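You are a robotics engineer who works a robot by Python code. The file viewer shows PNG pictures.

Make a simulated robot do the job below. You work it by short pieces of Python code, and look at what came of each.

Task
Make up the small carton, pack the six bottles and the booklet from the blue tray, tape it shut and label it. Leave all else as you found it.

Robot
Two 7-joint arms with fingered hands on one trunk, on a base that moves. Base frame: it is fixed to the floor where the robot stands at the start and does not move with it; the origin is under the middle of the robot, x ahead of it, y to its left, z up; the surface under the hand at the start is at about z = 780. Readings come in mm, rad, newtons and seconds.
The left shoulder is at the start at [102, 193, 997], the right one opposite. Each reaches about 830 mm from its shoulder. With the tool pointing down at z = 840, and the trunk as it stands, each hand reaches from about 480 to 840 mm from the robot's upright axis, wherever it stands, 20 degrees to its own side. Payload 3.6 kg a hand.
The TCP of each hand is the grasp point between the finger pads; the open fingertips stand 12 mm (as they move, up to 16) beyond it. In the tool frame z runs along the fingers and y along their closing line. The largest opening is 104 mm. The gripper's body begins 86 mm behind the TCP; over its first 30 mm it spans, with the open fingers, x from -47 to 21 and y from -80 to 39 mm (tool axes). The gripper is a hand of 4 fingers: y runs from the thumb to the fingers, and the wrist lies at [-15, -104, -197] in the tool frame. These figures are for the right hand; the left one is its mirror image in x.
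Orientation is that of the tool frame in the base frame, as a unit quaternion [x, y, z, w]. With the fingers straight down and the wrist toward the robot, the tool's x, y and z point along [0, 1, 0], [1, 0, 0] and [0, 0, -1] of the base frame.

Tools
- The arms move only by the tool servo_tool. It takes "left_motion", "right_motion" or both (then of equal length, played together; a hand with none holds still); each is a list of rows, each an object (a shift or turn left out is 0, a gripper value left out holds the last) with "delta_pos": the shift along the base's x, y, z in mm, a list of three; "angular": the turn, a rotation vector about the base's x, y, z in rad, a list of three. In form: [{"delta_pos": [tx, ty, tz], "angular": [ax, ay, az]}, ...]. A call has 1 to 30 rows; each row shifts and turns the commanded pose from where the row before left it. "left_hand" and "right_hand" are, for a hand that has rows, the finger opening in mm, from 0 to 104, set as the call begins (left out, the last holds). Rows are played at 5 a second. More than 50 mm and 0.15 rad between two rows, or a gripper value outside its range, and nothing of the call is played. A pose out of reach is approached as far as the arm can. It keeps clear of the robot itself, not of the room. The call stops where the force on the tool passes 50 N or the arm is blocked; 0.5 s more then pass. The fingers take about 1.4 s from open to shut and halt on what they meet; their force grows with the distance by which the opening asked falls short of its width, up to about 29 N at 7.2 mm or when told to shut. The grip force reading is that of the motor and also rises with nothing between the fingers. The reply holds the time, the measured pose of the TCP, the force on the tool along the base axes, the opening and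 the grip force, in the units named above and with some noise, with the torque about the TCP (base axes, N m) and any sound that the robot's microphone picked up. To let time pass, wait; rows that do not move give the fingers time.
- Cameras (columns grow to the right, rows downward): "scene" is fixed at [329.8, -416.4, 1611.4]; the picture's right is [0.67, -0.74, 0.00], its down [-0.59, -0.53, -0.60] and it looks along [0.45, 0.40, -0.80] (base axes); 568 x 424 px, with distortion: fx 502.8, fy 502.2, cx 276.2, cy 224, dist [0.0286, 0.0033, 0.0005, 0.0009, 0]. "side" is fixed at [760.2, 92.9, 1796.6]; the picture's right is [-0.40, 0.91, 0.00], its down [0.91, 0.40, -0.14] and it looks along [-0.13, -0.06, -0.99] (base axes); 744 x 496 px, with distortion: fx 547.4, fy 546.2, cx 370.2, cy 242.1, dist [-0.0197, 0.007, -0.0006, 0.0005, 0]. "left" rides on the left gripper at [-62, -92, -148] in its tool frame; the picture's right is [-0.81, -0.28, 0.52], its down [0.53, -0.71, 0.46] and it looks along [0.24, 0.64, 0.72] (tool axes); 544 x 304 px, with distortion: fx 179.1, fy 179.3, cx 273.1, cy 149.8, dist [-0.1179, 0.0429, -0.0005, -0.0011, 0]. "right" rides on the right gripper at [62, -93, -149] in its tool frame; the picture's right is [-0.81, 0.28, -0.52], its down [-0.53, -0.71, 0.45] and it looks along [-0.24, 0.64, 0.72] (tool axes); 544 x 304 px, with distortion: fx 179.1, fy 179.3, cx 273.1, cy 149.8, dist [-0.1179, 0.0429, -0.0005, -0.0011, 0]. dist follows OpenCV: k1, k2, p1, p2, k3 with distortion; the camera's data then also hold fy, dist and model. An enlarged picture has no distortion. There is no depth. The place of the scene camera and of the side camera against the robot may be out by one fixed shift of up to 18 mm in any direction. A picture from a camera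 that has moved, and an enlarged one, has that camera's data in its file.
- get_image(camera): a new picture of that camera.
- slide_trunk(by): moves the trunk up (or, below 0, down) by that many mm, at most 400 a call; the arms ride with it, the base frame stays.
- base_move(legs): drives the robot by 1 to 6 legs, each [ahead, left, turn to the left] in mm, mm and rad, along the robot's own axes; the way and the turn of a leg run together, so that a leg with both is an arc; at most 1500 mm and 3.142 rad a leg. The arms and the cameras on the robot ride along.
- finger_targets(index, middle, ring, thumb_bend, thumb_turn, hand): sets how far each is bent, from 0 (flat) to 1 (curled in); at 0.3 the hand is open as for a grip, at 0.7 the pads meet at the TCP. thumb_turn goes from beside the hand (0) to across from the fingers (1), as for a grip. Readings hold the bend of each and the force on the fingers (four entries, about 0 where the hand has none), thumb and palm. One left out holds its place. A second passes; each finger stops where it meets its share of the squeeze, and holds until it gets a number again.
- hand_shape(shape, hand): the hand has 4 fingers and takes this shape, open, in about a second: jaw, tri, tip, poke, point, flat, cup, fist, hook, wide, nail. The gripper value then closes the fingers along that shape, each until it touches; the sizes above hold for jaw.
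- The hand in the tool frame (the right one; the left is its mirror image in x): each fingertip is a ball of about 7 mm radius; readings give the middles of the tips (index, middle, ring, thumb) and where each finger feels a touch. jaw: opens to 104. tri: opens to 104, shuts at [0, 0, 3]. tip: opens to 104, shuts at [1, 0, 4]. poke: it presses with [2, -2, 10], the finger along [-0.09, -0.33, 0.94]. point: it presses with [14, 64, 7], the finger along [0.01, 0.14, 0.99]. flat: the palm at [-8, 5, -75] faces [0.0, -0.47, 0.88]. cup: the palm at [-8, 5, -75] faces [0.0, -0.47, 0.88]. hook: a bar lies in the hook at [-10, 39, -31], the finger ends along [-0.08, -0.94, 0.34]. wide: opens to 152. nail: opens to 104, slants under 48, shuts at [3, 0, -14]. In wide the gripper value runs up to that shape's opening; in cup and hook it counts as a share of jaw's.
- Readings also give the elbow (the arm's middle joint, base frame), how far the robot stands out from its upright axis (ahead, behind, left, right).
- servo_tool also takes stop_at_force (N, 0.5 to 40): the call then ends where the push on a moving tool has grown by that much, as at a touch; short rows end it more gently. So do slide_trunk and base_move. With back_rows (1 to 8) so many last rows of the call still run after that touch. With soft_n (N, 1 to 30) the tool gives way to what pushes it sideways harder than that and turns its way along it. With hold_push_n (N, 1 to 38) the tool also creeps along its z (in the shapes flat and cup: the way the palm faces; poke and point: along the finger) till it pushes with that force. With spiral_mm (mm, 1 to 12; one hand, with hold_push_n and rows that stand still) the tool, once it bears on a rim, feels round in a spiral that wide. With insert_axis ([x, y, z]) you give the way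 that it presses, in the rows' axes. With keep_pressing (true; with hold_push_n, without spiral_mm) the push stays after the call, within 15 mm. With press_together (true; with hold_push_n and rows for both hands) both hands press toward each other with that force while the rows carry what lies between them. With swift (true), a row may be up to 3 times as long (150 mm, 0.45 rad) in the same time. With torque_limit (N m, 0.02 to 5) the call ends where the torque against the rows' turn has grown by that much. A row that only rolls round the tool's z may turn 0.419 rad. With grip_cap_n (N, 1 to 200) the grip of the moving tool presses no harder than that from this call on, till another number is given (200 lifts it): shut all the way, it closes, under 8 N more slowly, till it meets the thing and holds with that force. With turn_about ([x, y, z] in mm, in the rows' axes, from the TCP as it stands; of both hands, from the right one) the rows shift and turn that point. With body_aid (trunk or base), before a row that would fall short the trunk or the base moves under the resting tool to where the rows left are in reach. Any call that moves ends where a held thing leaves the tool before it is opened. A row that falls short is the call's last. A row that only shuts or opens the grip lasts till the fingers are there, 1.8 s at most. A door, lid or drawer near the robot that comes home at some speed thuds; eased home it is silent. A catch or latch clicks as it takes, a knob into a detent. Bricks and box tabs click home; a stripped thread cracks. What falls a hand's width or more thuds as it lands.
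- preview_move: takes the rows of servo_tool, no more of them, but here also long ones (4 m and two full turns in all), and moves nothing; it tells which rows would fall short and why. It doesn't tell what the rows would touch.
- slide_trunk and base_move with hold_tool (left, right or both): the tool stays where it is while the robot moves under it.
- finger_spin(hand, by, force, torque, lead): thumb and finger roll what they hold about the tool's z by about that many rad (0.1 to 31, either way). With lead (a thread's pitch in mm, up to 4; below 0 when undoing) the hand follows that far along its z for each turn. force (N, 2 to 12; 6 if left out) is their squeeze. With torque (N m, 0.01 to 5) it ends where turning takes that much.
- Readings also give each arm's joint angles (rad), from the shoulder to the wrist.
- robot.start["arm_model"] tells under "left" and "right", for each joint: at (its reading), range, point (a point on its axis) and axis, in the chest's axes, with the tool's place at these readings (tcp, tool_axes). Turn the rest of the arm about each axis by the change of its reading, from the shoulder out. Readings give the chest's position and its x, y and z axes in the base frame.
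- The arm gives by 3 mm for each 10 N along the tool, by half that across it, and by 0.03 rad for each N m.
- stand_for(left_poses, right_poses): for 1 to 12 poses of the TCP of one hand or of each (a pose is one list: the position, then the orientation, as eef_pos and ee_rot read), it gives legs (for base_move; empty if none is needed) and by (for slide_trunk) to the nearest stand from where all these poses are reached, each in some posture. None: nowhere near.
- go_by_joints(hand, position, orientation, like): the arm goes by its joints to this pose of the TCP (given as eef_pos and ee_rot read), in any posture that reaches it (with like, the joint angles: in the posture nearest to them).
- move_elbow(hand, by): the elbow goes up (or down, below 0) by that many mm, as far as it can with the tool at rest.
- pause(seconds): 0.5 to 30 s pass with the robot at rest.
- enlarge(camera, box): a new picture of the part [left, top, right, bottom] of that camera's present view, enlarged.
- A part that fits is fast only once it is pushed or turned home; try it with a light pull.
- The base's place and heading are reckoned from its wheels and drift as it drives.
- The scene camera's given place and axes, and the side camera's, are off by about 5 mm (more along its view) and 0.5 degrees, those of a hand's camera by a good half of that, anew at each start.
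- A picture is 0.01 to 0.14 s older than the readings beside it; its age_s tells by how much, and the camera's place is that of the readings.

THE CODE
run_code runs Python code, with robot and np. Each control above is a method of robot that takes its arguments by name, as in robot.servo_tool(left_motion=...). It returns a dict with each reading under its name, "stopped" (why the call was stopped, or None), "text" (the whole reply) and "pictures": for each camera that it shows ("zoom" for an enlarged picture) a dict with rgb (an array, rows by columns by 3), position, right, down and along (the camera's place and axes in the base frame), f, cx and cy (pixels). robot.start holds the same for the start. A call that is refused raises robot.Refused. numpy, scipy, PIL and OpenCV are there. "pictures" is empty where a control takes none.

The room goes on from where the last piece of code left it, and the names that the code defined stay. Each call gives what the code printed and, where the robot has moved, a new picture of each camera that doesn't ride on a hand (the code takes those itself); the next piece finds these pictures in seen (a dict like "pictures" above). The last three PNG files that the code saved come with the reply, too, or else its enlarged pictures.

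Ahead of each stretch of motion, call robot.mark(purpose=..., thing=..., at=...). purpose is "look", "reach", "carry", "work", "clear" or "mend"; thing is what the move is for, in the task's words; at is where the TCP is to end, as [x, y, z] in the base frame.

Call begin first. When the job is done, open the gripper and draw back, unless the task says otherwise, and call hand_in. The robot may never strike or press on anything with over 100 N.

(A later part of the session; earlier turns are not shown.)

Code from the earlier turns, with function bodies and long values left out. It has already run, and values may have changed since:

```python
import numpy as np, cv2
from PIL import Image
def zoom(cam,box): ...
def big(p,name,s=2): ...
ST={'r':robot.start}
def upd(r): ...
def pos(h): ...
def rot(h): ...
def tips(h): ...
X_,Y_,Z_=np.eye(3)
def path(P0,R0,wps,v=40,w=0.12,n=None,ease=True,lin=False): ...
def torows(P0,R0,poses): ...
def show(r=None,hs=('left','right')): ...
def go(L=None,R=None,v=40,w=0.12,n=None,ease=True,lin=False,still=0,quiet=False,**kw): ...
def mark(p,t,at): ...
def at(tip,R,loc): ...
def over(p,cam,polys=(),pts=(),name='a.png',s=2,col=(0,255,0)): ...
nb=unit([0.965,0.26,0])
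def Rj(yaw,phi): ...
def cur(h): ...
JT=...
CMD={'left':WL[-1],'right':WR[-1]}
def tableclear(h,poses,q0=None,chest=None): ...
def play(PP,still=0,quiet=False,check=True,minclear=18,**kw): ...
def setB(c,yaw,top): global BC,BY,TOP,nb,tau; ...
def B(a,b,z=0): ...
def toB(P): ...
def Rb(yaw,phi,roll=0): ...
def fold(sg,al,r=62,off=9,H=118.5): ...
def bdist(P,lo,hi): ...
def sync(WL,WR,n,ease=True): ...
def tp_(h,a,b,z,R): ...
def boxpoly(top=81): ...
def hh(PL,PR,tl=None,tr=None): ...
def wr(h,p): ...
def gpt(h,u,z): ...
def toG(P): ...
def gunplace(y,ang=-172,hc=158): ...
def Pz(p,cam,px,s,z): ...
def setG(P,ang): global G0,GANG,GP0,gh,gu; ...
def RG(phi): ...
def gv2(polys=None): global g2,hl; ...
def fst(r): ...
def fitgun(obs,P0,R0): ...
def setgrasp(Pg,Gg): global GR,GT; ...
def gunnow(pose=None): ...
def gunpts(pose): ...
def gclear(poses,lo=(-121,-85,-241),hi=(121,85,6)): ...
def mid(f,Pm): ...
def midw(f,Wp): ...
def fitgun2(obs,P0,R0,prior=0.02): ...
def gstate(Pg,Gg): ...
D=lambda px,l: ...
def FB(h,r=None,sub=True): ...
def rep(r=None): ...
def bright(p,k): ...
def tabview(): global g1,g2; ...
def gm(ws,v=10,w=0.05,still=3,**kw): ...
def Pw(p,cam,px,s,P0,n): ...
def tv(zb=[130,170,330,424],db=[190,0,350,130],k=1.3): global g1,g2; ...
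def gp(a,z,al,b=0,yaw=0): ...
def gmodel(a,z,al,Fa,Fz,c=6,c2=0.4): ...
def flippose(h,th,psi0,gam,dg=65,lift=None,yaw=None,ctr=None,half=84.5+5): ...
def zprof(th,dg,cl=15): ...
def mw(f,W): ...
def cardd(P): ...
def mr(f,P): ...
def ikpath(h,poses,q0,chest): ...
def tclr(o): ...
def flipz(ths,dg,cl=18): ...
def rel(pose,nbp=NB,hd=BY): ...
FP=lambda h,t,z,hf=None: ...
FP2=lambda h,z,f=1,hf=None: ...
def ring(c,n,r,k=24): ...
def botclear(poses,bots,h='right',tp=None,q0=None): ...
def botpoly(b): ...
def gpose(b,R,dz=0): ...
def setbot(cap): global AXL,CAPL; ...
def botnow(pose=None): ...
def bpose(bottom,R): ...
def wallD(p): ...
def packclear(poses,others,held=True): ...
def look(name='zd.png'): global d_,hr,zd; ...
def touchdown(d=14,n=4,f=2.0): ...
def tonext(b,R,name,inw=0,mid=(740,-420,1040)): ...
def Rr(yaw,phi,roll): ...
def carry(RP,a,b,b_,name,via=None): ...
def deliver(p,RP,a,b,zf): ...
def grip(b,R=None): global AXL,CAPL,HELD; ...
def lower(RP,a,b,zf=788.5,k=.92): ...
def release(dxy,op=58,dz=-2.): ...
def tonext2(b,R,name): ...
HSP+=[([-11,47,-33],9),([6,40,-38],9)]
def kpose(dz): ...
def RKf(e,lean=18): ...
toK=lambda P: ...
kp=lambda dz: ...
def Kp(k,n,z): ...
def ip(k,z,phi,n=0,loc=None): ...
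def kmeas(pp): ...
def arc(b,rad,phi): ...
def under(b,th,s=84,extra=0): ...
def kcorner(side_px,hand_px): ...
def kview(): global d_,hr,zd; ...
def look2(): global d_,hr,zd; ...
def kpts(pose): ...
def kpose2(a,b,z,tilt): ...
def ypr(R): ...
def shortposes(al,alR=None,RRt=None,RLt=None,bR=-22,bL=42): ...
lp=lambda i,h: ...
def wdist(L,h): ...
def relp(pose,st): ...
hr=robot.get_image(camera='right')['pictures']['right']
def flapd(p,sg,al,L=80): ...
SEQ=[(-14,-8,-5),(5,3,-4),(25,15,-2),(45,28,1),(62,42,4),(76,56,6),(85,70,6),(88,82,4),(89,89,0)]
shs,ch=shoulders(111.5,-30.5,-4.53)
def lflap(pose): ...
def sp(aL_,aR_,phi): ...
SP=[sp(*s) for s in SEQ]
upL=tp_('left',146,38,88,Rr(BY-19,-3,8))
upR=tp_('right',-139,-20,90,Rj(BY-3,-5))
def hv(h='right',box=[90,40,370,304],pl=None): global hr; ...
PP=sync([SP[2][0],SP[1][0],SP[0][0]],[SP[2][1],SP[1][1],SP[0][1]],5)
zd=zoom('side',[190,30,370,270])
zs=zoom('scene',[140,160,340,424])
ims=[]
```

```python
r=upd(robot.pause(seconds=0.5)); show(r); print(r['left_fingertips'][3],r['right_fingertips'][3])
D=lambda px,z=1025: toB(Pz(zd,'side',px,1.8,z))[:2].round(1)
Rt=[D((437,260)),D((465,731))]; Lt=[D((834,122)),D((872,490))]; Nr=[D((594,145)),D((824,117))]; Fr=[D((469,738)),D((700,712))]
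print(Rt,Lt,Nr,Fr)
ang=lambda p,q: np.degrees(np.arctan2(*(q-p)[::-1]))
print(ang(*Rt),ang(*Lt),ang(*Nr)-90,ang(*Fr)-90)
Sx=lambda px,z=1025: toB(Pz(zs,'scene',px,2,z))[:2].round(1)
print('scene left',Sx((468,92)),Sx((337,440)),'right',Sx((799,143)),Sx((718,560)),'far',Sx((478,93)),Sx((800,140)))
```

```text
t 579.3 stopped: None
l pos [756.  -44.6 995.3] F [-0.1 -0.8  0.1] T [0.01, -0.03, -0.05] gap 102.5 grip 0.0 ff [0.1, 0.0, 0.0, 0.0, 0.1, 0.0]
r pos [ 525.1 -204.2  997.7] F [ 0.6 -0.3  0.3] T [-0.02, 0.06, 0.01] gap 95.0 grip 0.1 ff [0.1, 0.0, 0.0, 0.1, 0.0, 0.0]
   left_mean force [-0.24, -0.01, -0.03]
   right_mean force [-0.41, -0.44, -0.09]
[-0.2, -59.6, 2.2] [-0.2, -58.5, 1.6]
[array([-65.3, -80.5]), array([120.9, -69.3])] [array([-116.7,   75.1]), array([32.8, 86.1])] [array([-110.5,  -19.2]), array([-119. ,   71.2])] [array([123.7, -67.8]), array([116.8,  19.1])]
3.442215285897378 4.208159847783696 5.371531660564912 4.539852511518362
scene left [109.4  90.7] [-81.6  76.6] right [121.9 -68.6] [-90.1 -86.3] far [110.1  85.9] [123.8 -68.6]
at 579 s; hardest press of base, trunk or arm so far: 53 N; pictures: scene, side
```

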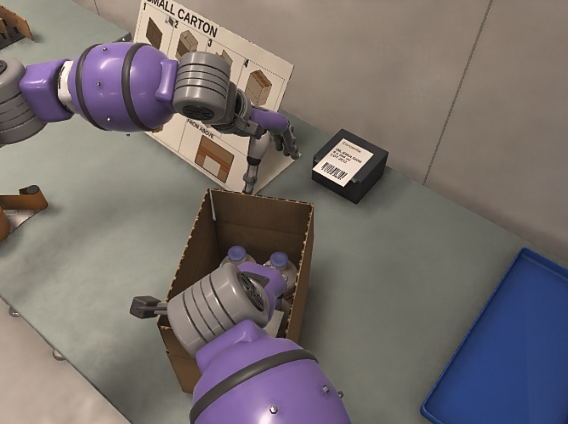

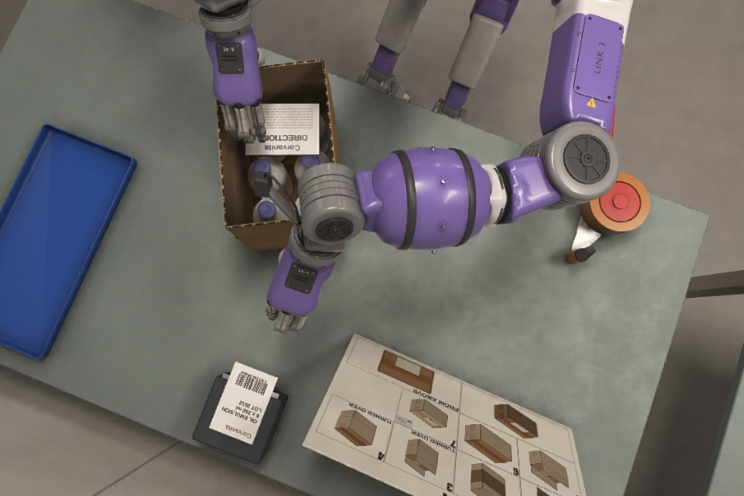

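```python
c=B(1.5,0.7); setB(c[:2],BY+4.3,941); CMD.clear()
print([toB(t).round(1) for t in tips('right')],toB(tips('left')[3]))
P0,R0=cur('right'); tr=toB(tips('right')[2]); tt=toB(tips('right')[3])
d=(-131-tt[0])*tau+(-65-tr[1])*nb
mark('mend','right long top flap',P0+d-10*nb)
r=go(R=[(P0+d,R0)],v=12,quiet=True); print(r['right_finger forces'],toB(tips('right')[2]))
for i in range(6):
    r=upd(robot.servo_tool(right_motion=[{'delta_pos':[float(x) for x in -2.5*nb]}])); f=r['right_finger forces'][2]
    print(toB(tips('right')[2]).round(1),r['right_finger forces'],FB('right'))
    if f>2.0: break
def corners():
    ims=[]
    for cam,box in [('side',[205,205,255,255]),('scene',[290,185,340,235])]:
        z=zoom(cam,box); a=np.clip(z['rgb']*1.6,0,255).astype(np.uint8); h,w=a.shape[:2]; m=min(h,w); a=a[:,(w-m)//2:(w+m)//2]; ims.append(cv2.resize(a,(500,500),interpolation=cv2.INTER_CUBIC))
    Image.fromarray(np.hstack(ims)).save('a.png'); big(bright(zoom('right',[240,180,370,304]),1.8),'b.png',1.6)
corners()
```

```text
[array([-23.3, -21.9,  48.4]), array([-25.9, -39.3,  47.7]), array([-27.4, -54.7,  50.3]), array([-140.1,  -13.1,   60.3])] [144.4  27.9  57.4]
[0.0, 0.0, 0.1, 0.0, 3.4, 0.1] [-18.2 -62.2  49.5]
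[-20.  -64.3  52.3] [0.1, 0.0, 0.0, 0.0, 4.4, 0.1] [-4.3  2.8  1.8]
[-18.3 -68.6  50.5] [0.1, 0.0, 0.4, 0.0, 5.6, 0.0] [-5.6  2.7  1.8]
[-16.8 -68.1  50.4] [0.0, 0.0, 1.4, 0.1, 5.9, 0.1] [-4.4  2.8  2.6]
[-16.  -72.4  51.6] [0.0, 0.0, 2.4, 0.1, 3.3, 0.0] [-3.1  3.9  1.1]
at 585 s; hardest press of base, trunk or arm so far: 53 N; pictures: scene, side, a.png, b.png
```

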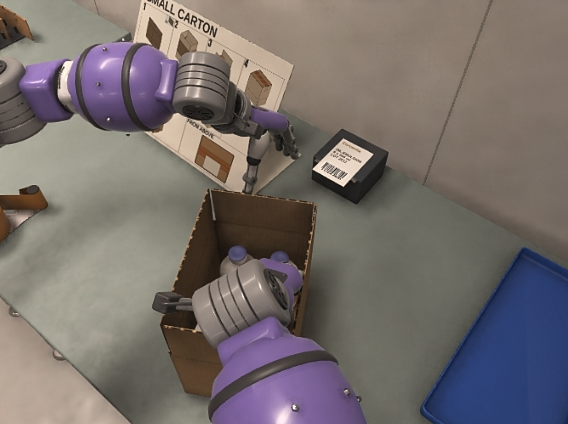

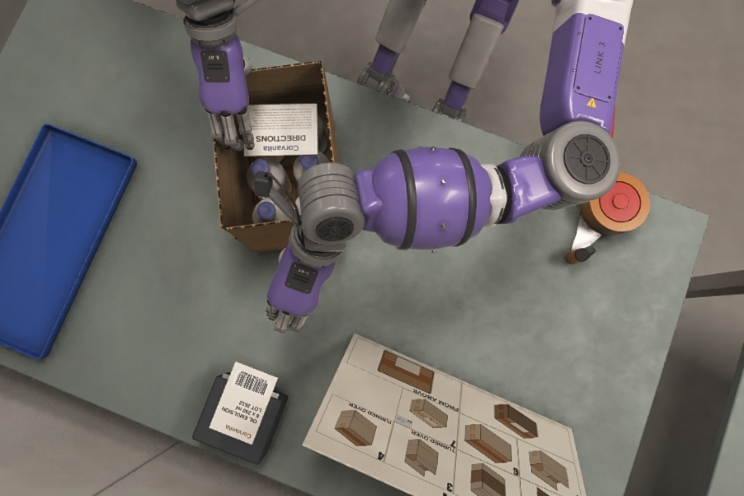

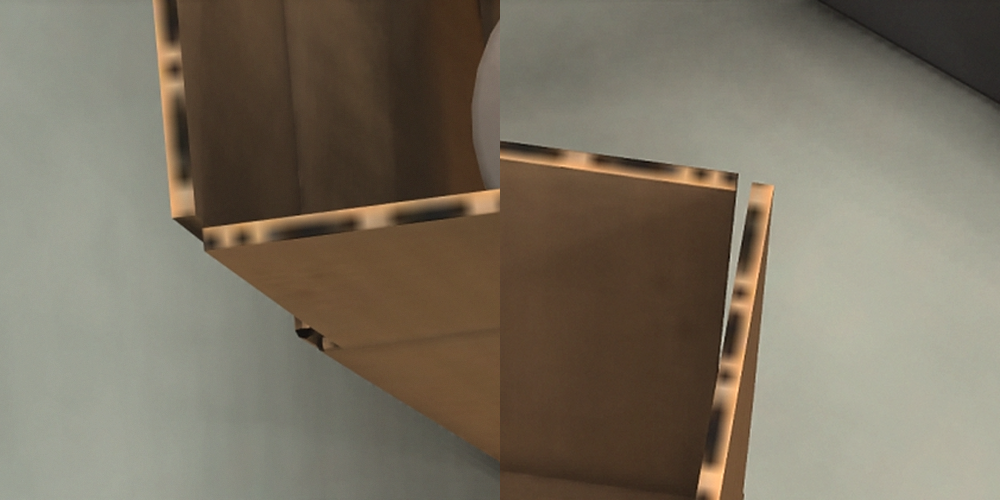

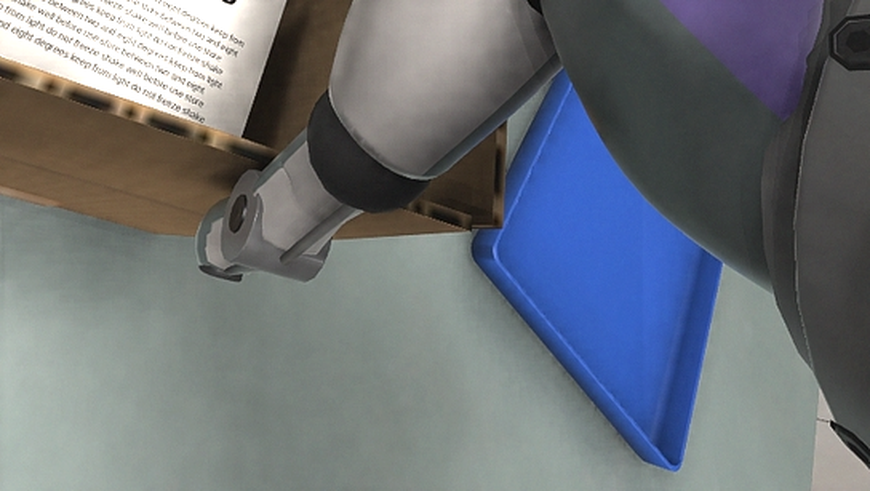

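```python
c=B(2,-0.5); setB(c[:2],BY+0.6,941); CMD.clear()
P0,R0=cur('right')
mark('work','short top flaps',sp(89,89,0)[1][0])
L1=tp_('left',133,31,60,rot('left')); L2=sp(22,0,0)[0]; L2=(L2[0]-5*nb,L2[1])
PP=sync([L1,L2],[(P0+3*tau,R0),(P0+14*tau,R0)],8)
r=play(PP,stop_at_force=10)
print(FB('left',sub=False),FB('right'),[toB(tips(h)[3]).round(0) for h in('left','right')])
zd=zoom('side',[190,30,370,270]); over(zd,'side',boxpoly(84),name='zd.png',s=1.5)
zs=zoom('scene',[140,160,340,424]); over(zs,'scene',boxpoly(84),name='zs.png',s=1.6)
```

```text
t 587.5 stopped: None
l pos [718.1 -54.3 998.4] F [ 4.3  1.5 -0.2] T [0.01, -0.01, -0.06] gap 98.5 grip 0.1 ff [0.0, 0.0, 0.0, 0.0, 4.9, 0.0]
r pos [ 555.3 -208.8  996.6] F [-3.2 -0.3 -1.2] T [-0.03, -0.1, 0.04] gap 92.7 grip 0.0 ff [0.0, 0.0, 0.7, 0.1, 2.6, 0.0]
   left_touch [None, None, None, [-3.0, -64.0, 7.7]]
   right_touch [None, None, [-36.2, 58.6, -34.4], [2.6, -45.9, -21.7]]
[ 4.5 -0.9 -0.2] [-2.9  1.4 -1.2] [array([107.,  32.,  59.]), array([-116.,  -30.,   58.])]
at 589 s; hardest press of base, trunk or arm so far: 53 N; pictures: scene, side, zd.png, zs.png
```

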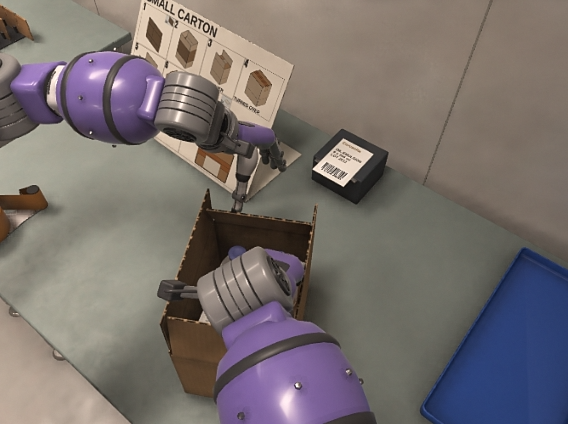

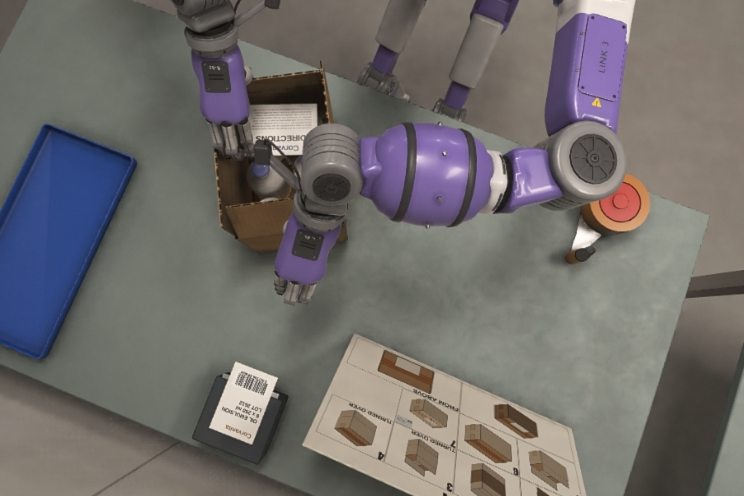

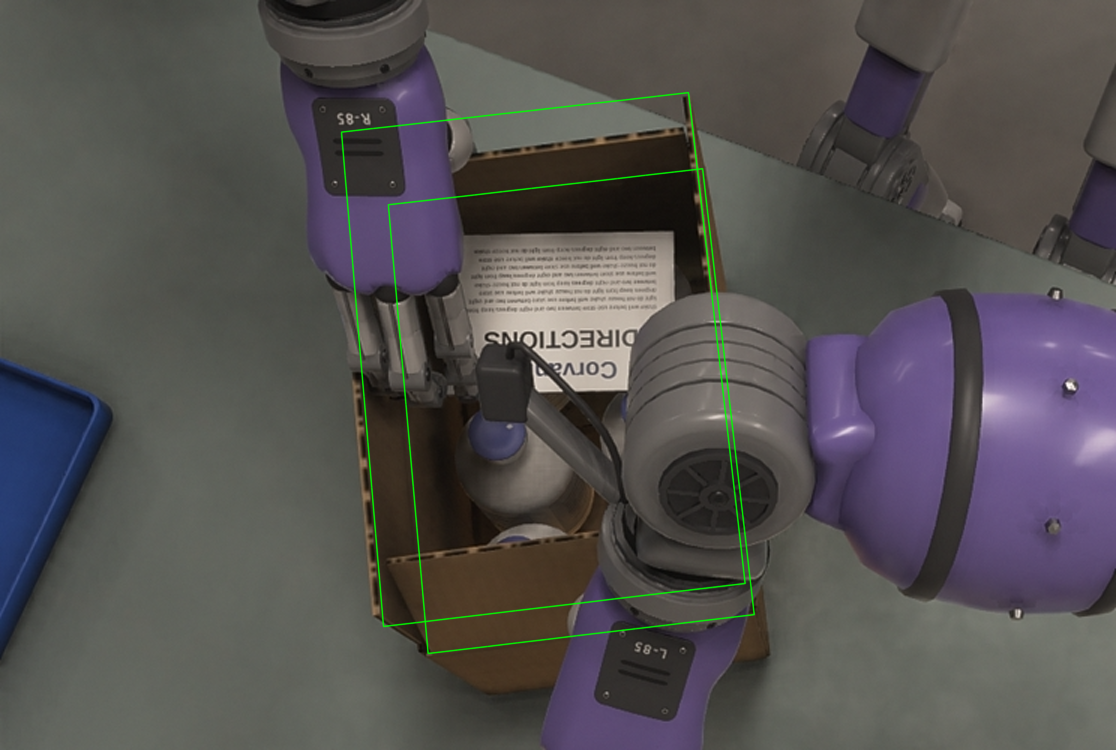

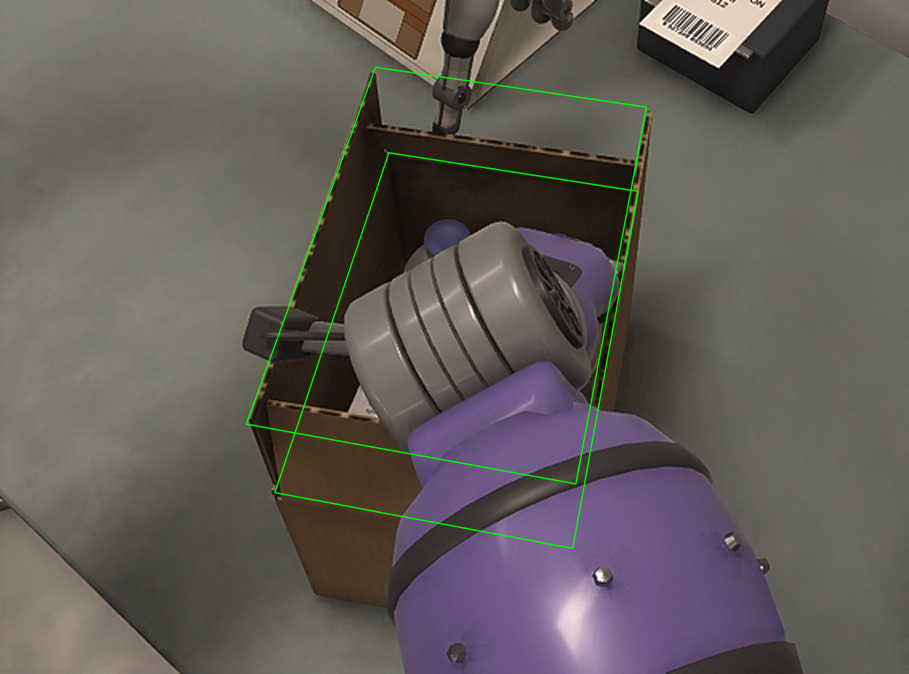

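```python
c=B(-0.5,-1.5); setB(c[:2],BY-0.5,941)
SP=[sp(*s) for s in SEQ]
SP[3]=((SP[3][0][0]-3*nb,SP[3][0][1]),(SP[3][1][0]-5*nb,SP[3][1][1]))
PP=sync([s[0] for s in SP[3:]],[s[1] for s in SP[3:]],14)
r=play(PP,stop_at_force=12,still=1)
print(FB('left',sub=False),FB('right'),toB(tips('left')[3]).round(0),[toB(t).round(0) for t in tips('right')])
zd=zoom('side',[190,30,370,270]); over(zd,'side',boxpoly(84),name='zd.png',s=1.5)
zs=zoom('scene',[140,160,340,424]); over(zs,'scene',boxpoly(84),name='zs.png',s=1.6)
hv(pl=boxpoly(84))
```

```text
t 596.1 stopped: None
l pos [686.1 -70.  947.5] F [-0.5  0.7  0.2] T [-0.04, 0.06, -0.01] gap 95.8 grip 0.0 ff [0.0, 0.1, 0.0, 0.0, 0.4, 0.0]
r pos [ 602.9 -166.2  955.4] F [-3.5 -0.2  6.4] T [-0.04, 0.02, -0.03] gap 92.9 grip 0.1 ff [0.0, 2.7, 0.0, 0.1, 3.0, 0.0]
   left_touch [None, None, None, [1.2, -58.7, 9.4]]
   right_touch [None, [-10.1, 63.3, 12.0], None, [0.2, -58.1, 7.4]]
   right off by [ 1.4 -1.6  2.3] 0.3 deg
[-0.1  0.9  0.2] [-3.1  1.6  6.4] [68. 40. 11.] [array([ 62., -22.,  11.]), array([ 62., -38.,  10.]), array([ 61., -55.,  14.]), array([-54., -22.,  14.])]
at 598 s; hardest press of base, trunk or arm so far: 53 N; pictures: scene, side, zd.png, zs.png, hr.png
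```

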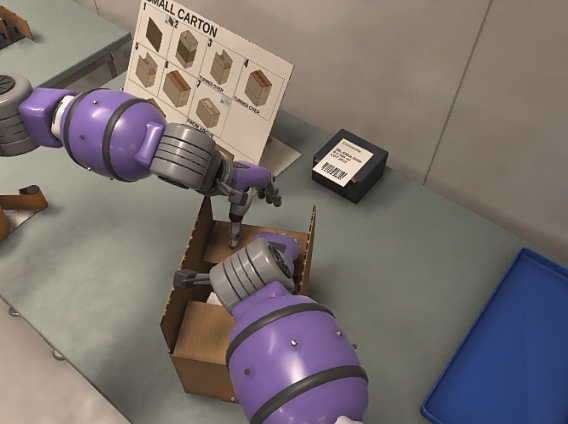

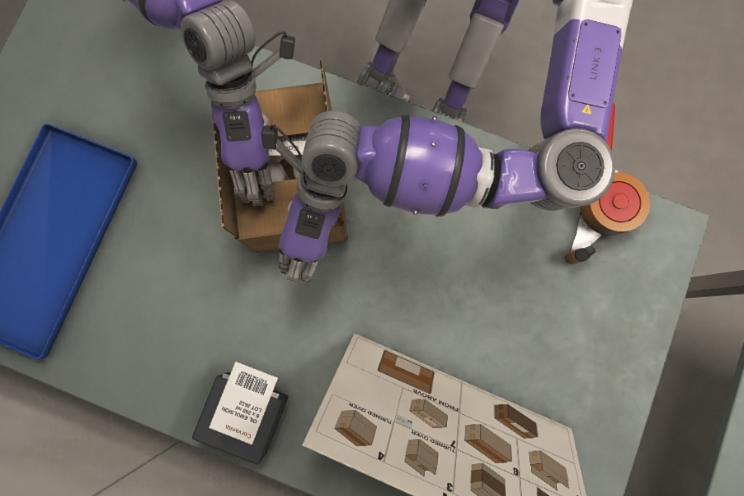

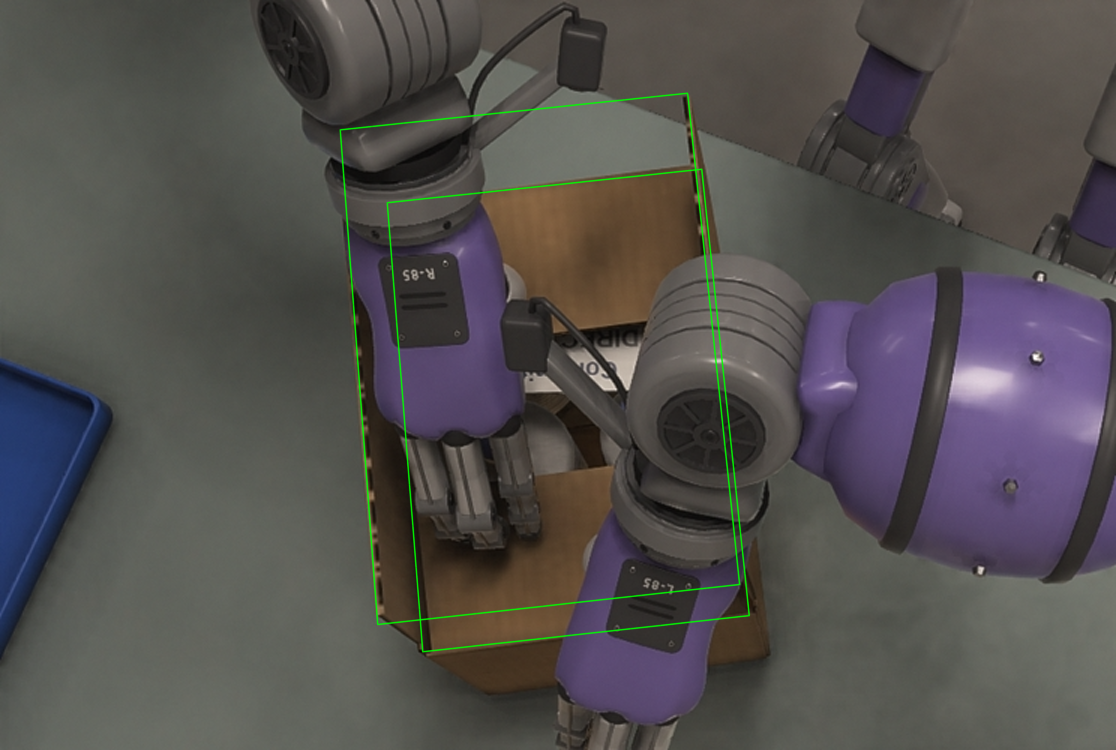

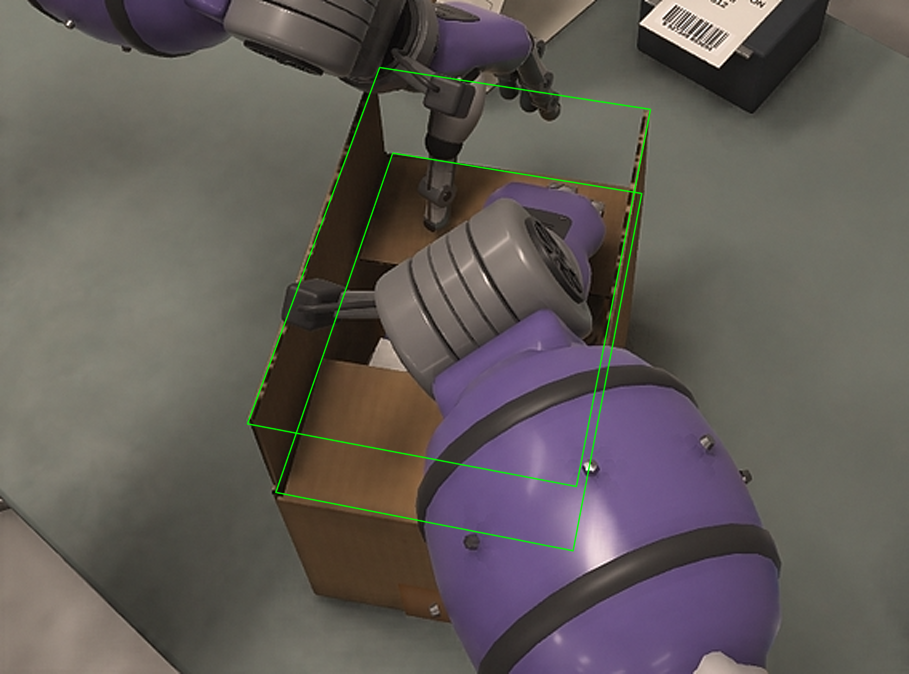

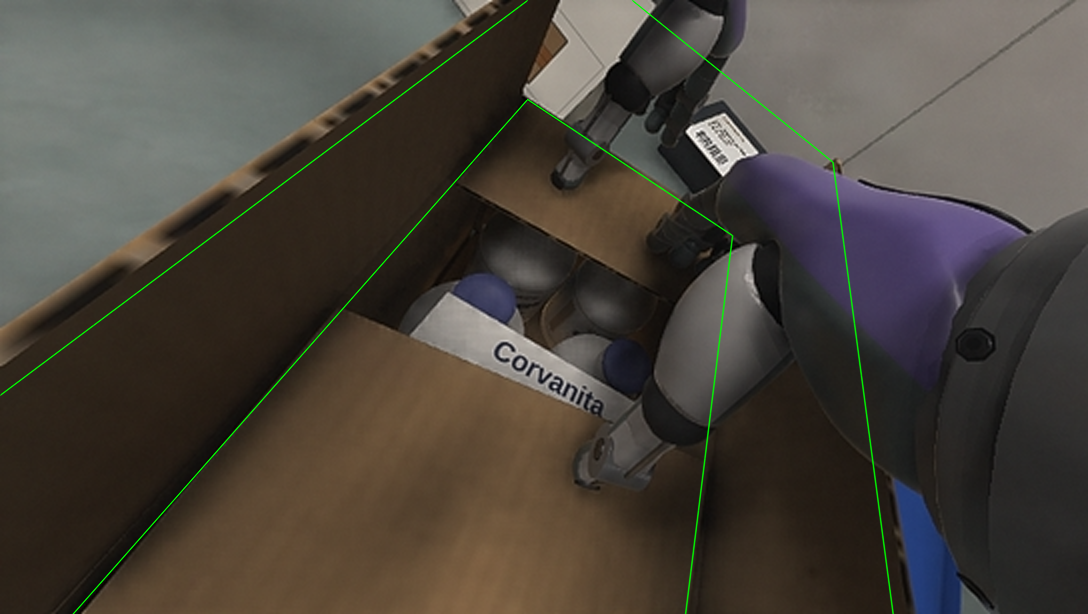

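```python
RLf=Rb(-120,20); RG_=np.array([31.6,96,-22.5])   # left ring tip, flat shape
def lpush(th,r=68,a=-27,off=9):
    t=np.radians(th); return at(B(a,83-r*np.sin(t)+off*np.cos(t),3+r*np.cos(t)+off*np.sin(t)),RLf,RG_)
preL=at(B(-18,110,74),RLf,RG_)
CMD.pop('left',None); P0,R0=cur('left')
WL=[(P0+12*tau+55*Z_,R0),(P0+12*tau+28*nb+112*Z_,Rr(BY-35,0,6)),(B(100,150,118),Rb(-72,10)),(B(55,195,55),Rb(-105,18)),preL]
pl=path(P0,R0,WL,v=42,w=0.13); print(len(pl))
pr=path(*cur('right'),[sp(89,90,2)[1]],n=len(pl))
print('cmd right',toB(cur('right')[0]),'->',toB(pr[-1][0]),'meas',toB(pos('right')))
print('hh',hh(pl,pr)); print('flap',[round(min(bdist(P+R.apply(np.array(p,float)*[-1,1,1]),(-114,78.5,0),(114,84,85))-r_ for p,r_ in HSP+[(t,8) for t in JT['right']])) for P,R in pl])
print('wrist',[round(np.linalg.norm(wr('left',p)-shs['left'])) for p in pl+[lpush(t) for t in (0,30,55,90)]])
print(robot.preview_move(left_motion=torows(P0,R0,pl+[lpush(t) for t in (0,15,30,45,55,70,90)]))['text'])
m,o=tableclear('left',pl); print(m,[x[1][3].round(0) for x in o[::3]])
```

```text
16
cmd right [  2.2 -22.6  12.1] -> [  2.3 -22.6  13.1] meas [  2.7 -24.7  14.4]
hh [43, 52, 79, 99, 111, 113, 117, 122, 121, 121, 122, 126, 132, 134, 118, 112]
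flap [26, 29, 19, 23, 23, 33, 28, 33, 34, 34, 31, 32, 38, 44, 43, 43]
wrist [445, 448, 435, 415, 392, 368, 346, 329, 317, 312, 311, 312, 314, 313, 307, 304, 304, 323, 340, 359]
every row is in reach
left fingertips at the last pose, as now bent (base frame): [[519.0, -120.0, 917.0], [537.0, -121.0, 916.0], [553.0, -120.0, 920.0], [524.0, -13.0, 879.0]]
270.8923331527153 [array([ 502.,  232., 1134.]), array([ 487.,  278., 1175.]), array([ 437.,  359., 1160.]), array([ 380.,  411., 1149.]), array([ 337.,  435., 1130.]), array([ 341.,  430., 1109.])]
at 600 s; hardest press of base, trunk or arm so far: 53 N; pictures: scene, side
```

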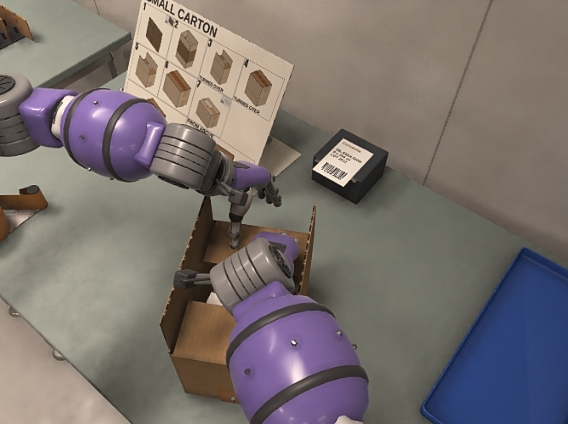

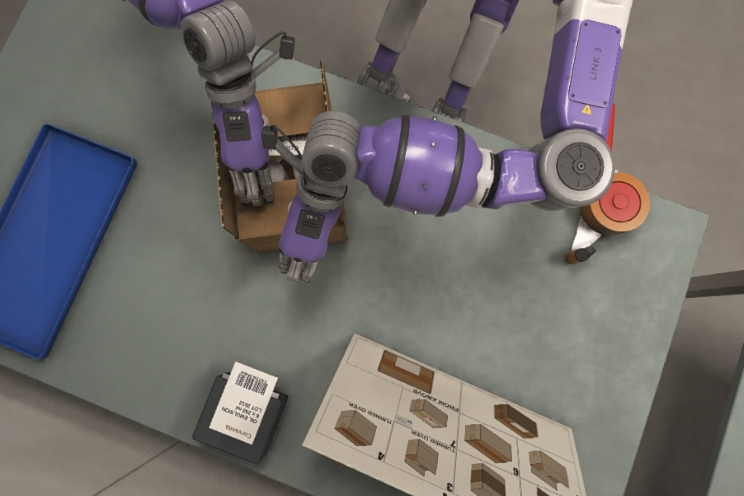

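```python
Pr,Rr_=sp(89,90,1.5)[1]; pr=path(*cur('right'),[(Pr-3.5*Z_,Rr_)],n=len(pl))
mark('reach','left long top flap',preL[0])
r=play({'left':pl,'right':pr})
r=upd(robot.hand_shape(shape='flat',hand='left'))
print([toB(t).round(0) for t in tips('left')],r['left_elbow'])
mark('work','left long top flap',lpush(55)[0])
r=go(L=[lpush(t) for t in (-3,12,27,41,55)],v=9,stop_at_force=10)
print(FB('left',sub=False),FB('right'),r['right_finger forces'],[toB(t).round(0) for t in tips('left')])
zd=zoom('side',[190,30,370,270]); over(zd,'side',boxpoly(84)[:1],name='zd.png',s=1.5)
zs=zoom('scene',[140,160,340,424]); over(zs,'scene',boxpoly(84)[:1],name='zs.png',s=1.6)
hv()
```

```text
t 604.2 stopped: None
l pos [485.2  20.9 960.5] F [-0.6  0.   0.2] T [-0.03, 0.05, -0.03] gap 102.4 grip 0.0 ff [0.0, 0.0, 0.0, 0.0, 0.1, 0.1]
r pos [ 603.  -167.4  952.1] F [ 0.9 -0.4  5.3] T [-0.03, 0.04, 0.01] gap 92.5 grip 0.0 ff [0.0, 2.5, 0.0, 0.0, 2.8, 0.0]
   right_touch [None, [-9.2, 61.8, 11.9], None, [2.5, -60.6, 8.9]]
   right off by [ 1.5 -2.9  2.1] 0.2 deg
[array([-54., 131.,  75.]), array([-40., 112.,  67.]), array([-18., 109.,  71.]), array([-64., 191.,  80.])] [342.1, 427.5, 1105.9]
t 609.5 stopped: None
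l pos [517.5 -49.  939.5] F [-2.2  3.3  3.8] T [-0.51, -0.15, -0.15] gap 0.1 grip 0.1 ff [0.0, 3.9, 1.3, 0.0, 0.1, 0.1]
   left_touch [None, [12.1, 106.5, -13.5], [35.2, 98.0, -18.7], None]
   right_touch [None, [-8.5, 61.7, 11.6], None, [3.7, -63.0, 8.4]]
   left off by [1.1 0.4 3.1] 1.0 deg
[-0.2  4.   3.8] [-0.2 -0.7  4.3] [0.0, 2.4, 0.0, 0.0, 2.3, 0.0] [array([-62.,  57.,  52.]), array([-50.,  36.,  53.]), array([-24.,  31.,  56.]), array([-65., 109.,  62.])]
at 611 s; hardest press of base, trunk or arm so far: 53 N; pictures: scene, side, zd.png, zs.png, hr.png
```

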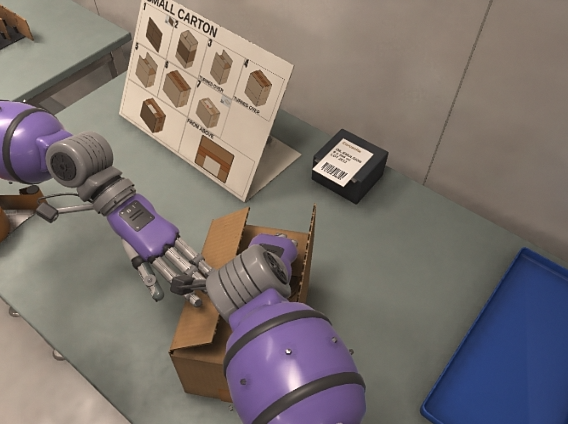

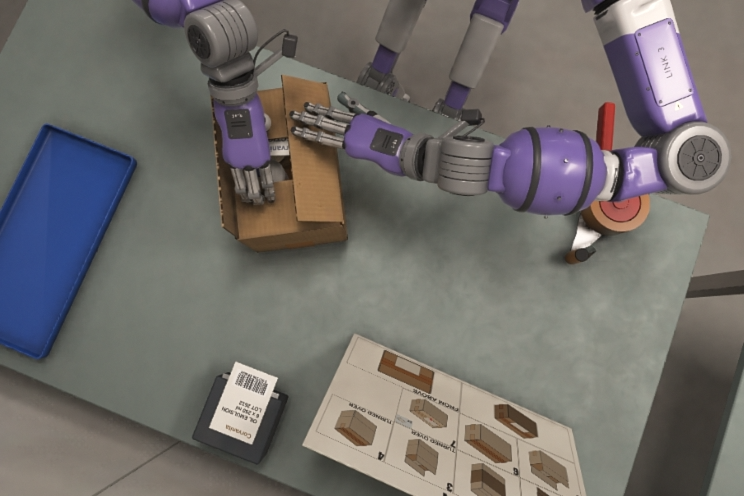

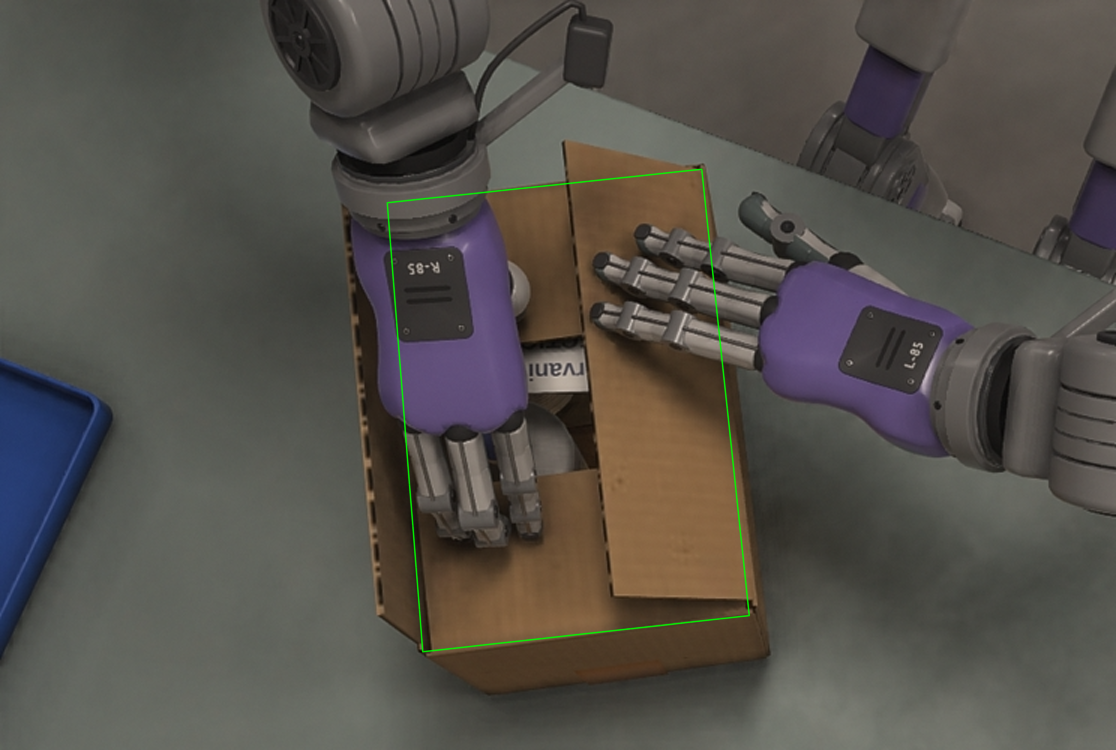

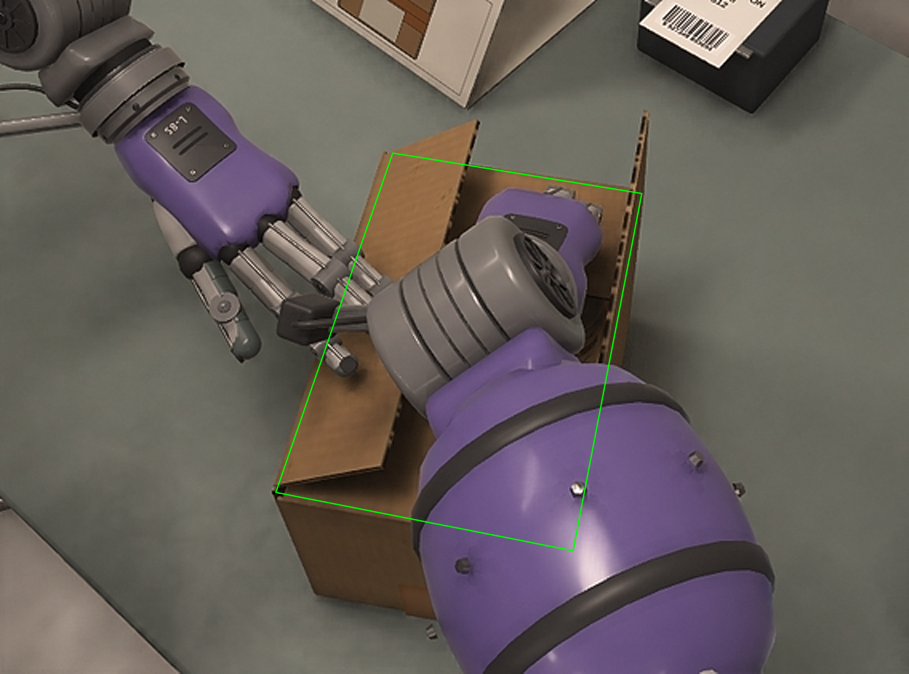

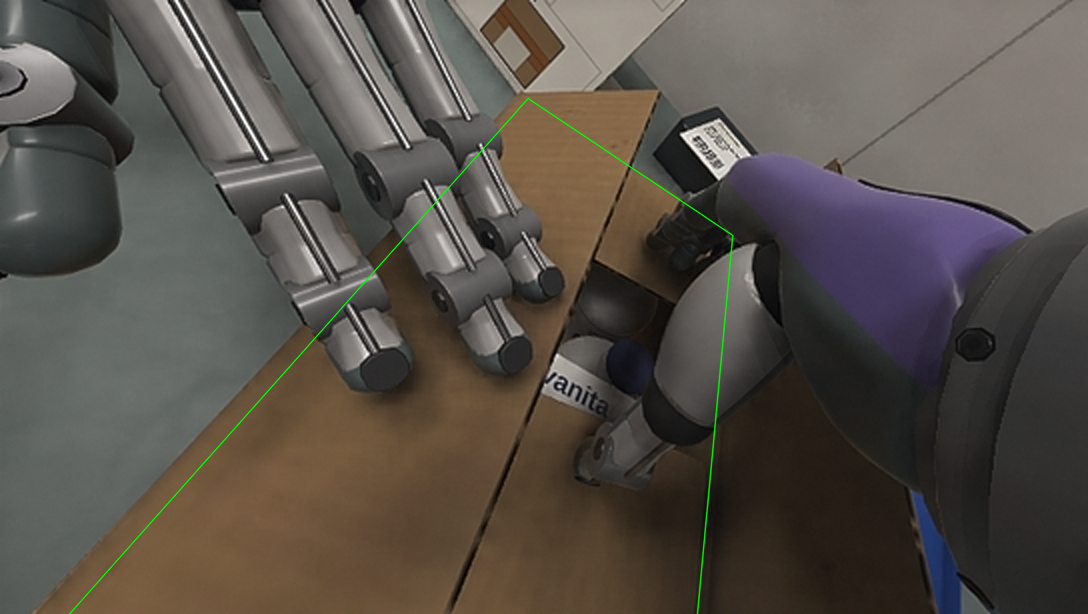

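```python
RRf=Rb(58,21); IR=np.array([12,96.4,-25.])
rp=lambda a,b,z,R=None: at(B(a,b,z),R or RRf,IR)
preR=rp(-8,-114,74)
P0,R0=cur('right')
WR=[(P0+50*Z_-2*nb,R0),(P0+110*Z_-10*nb,Rb(3,3)),(B(-5,-100,122),Rb(20,8)),(B(-30,-180,80),Rb(45,16)),preR]
pr=path(P0,R0,WR,v=40,w=0.13); n=len(pr); print(n)
pl=[cur('left')]*3+path(*cur('left'),[lpush(70,66),lpush(80,65),lpush(91,65)],n=n-3)
print('hh',hh(pl,pr,tl=ST['r']['left_fingertips']))
print('flap',[round(min(bdist(P+R.apply(np.array(p,float)),(-114,-84,0),(114,-78.5,85))-r_ for p,r_ in HSP+[(t,8) for t in JT['right']])) for P,R in pr])
print('wrist',[round(np.linalg.norm(wr('right',p)-shs['right'])) for p in pr])
PUSH=[rp(4,-92,71),rp(25,-58,68),rp(42,-28,58),rp(56,-2,36),rp(68,18,18)]
print(robot.preview_move(right_motion=torows(P0,R0,pr+PUSH))['text'])
m,o=tableclear('right',pr+PUSH); print(m,[x[1][3].round(0) for x in o[::3]])
```

```text
12
hh [40, 44, 68, 91, 121, 136, 145, 152, 156, 153, 144, 140]
flap [16, 15, 25, 31, 21, 29, 34, 37, 43, 46, 48, 47]
wrist [342, 347, 358, 373, 397, 424, 452, 481, 508, 531, 552, 561]
every row is in reach
right fingertips at the last pose, as now bent (base frame): [[644.0, -123.0, 919.0], [661.0, -124.0, 918.0], [677.0, -125.0, 922.0], [645.0, -232.0, 880.0]]
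209.81853251148368 [array([ 361., -476., 1170.]), array([ 344., -486., 1198.]), array([ 323., -502., 1169.]), array([ 349., -485., 1138.]), array([ 368., -467., 1110.]), array([ 381., -452., 1090.])]
at 613 s; hardest press of base, trunk or arm so far: 53 N; pictures: scene, side
```

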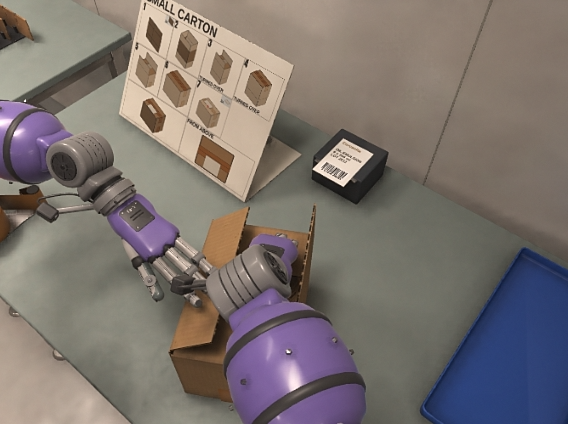

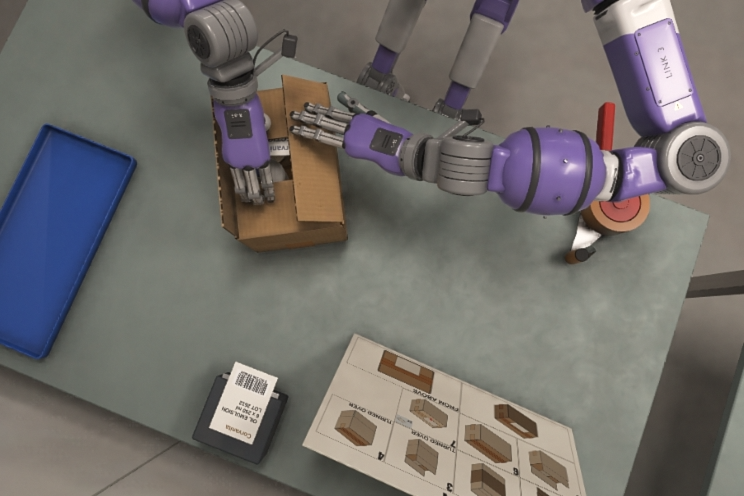

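```python
mark('reach','right long top flap',preR[0])
r=play({'left':pl,'right':pr})
r=upd(robot.hand_shape(shape='flat',hand='right'))
print(FB('left',sub=False),r['left_finger forces'],[toB(t).round(0) for t in tips('left')]); print([toB(t).round(0) for t in tips('right')],r['right_fingertips'])
zd=zoom('side',[190,30,370,270]); over(zd,'side',boxpoly(84)[:1],name='zd.png',s=1.8)
zs=zoom('scene',[140,160,340,424]); over(zs,'scene',boxpoly(84)[:1],name='zs.png',s=1.8)
```

```text
t 616.8 stopped: None
l pos [523.9 -62.1 903.5] F [ 1.  -1.5  5.5] T [-0.34, -0.05, 0.03] gap 0.1 grip 0.0 ff [0.3, 2.9, 1.8, 0.0, 0.0, 0.0]
r pos [ 648.4 -331.3  957.2] F [-0.3  0.   0.6] T [-0.02, 0.01, -0.01] gap 95.0 grip 0.0 ff [0.0, 0.0, 0.1, 0.1, 0.1, 0.0]
   left_touch [None, [11.8, 104.3, -13.7], [33.4, 95.1, -17.5], None]
   left off by [ 0.1 -0.1  5.6] 1.0 deg
[ 1.3 -0.9  4.7] [0.1, 2.8, 1.5, 0.0, 0.0, 0.0] [array([-64.,  41.,  20.]), array([-49.,  20.,  19.]), array([-25.,  17.,  18.]), array([-65.,  94.,  25.])]
[array([  -8., -118.,   67.]), array([  15., -121.,   65.]), array([  28., -141.,   64.]), array([ -66., -137.,   77.])] [[11.0, 91.8, -19.0], [-10.7, 100.8, -13.8], [-32.0, 91.1, -16.9], [49.5, 50.9, -45.2]]
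at 618 s; hardest press of base, trunk or arm so far: 53 N; pictures: scene, side, zd.png, zs.png
```

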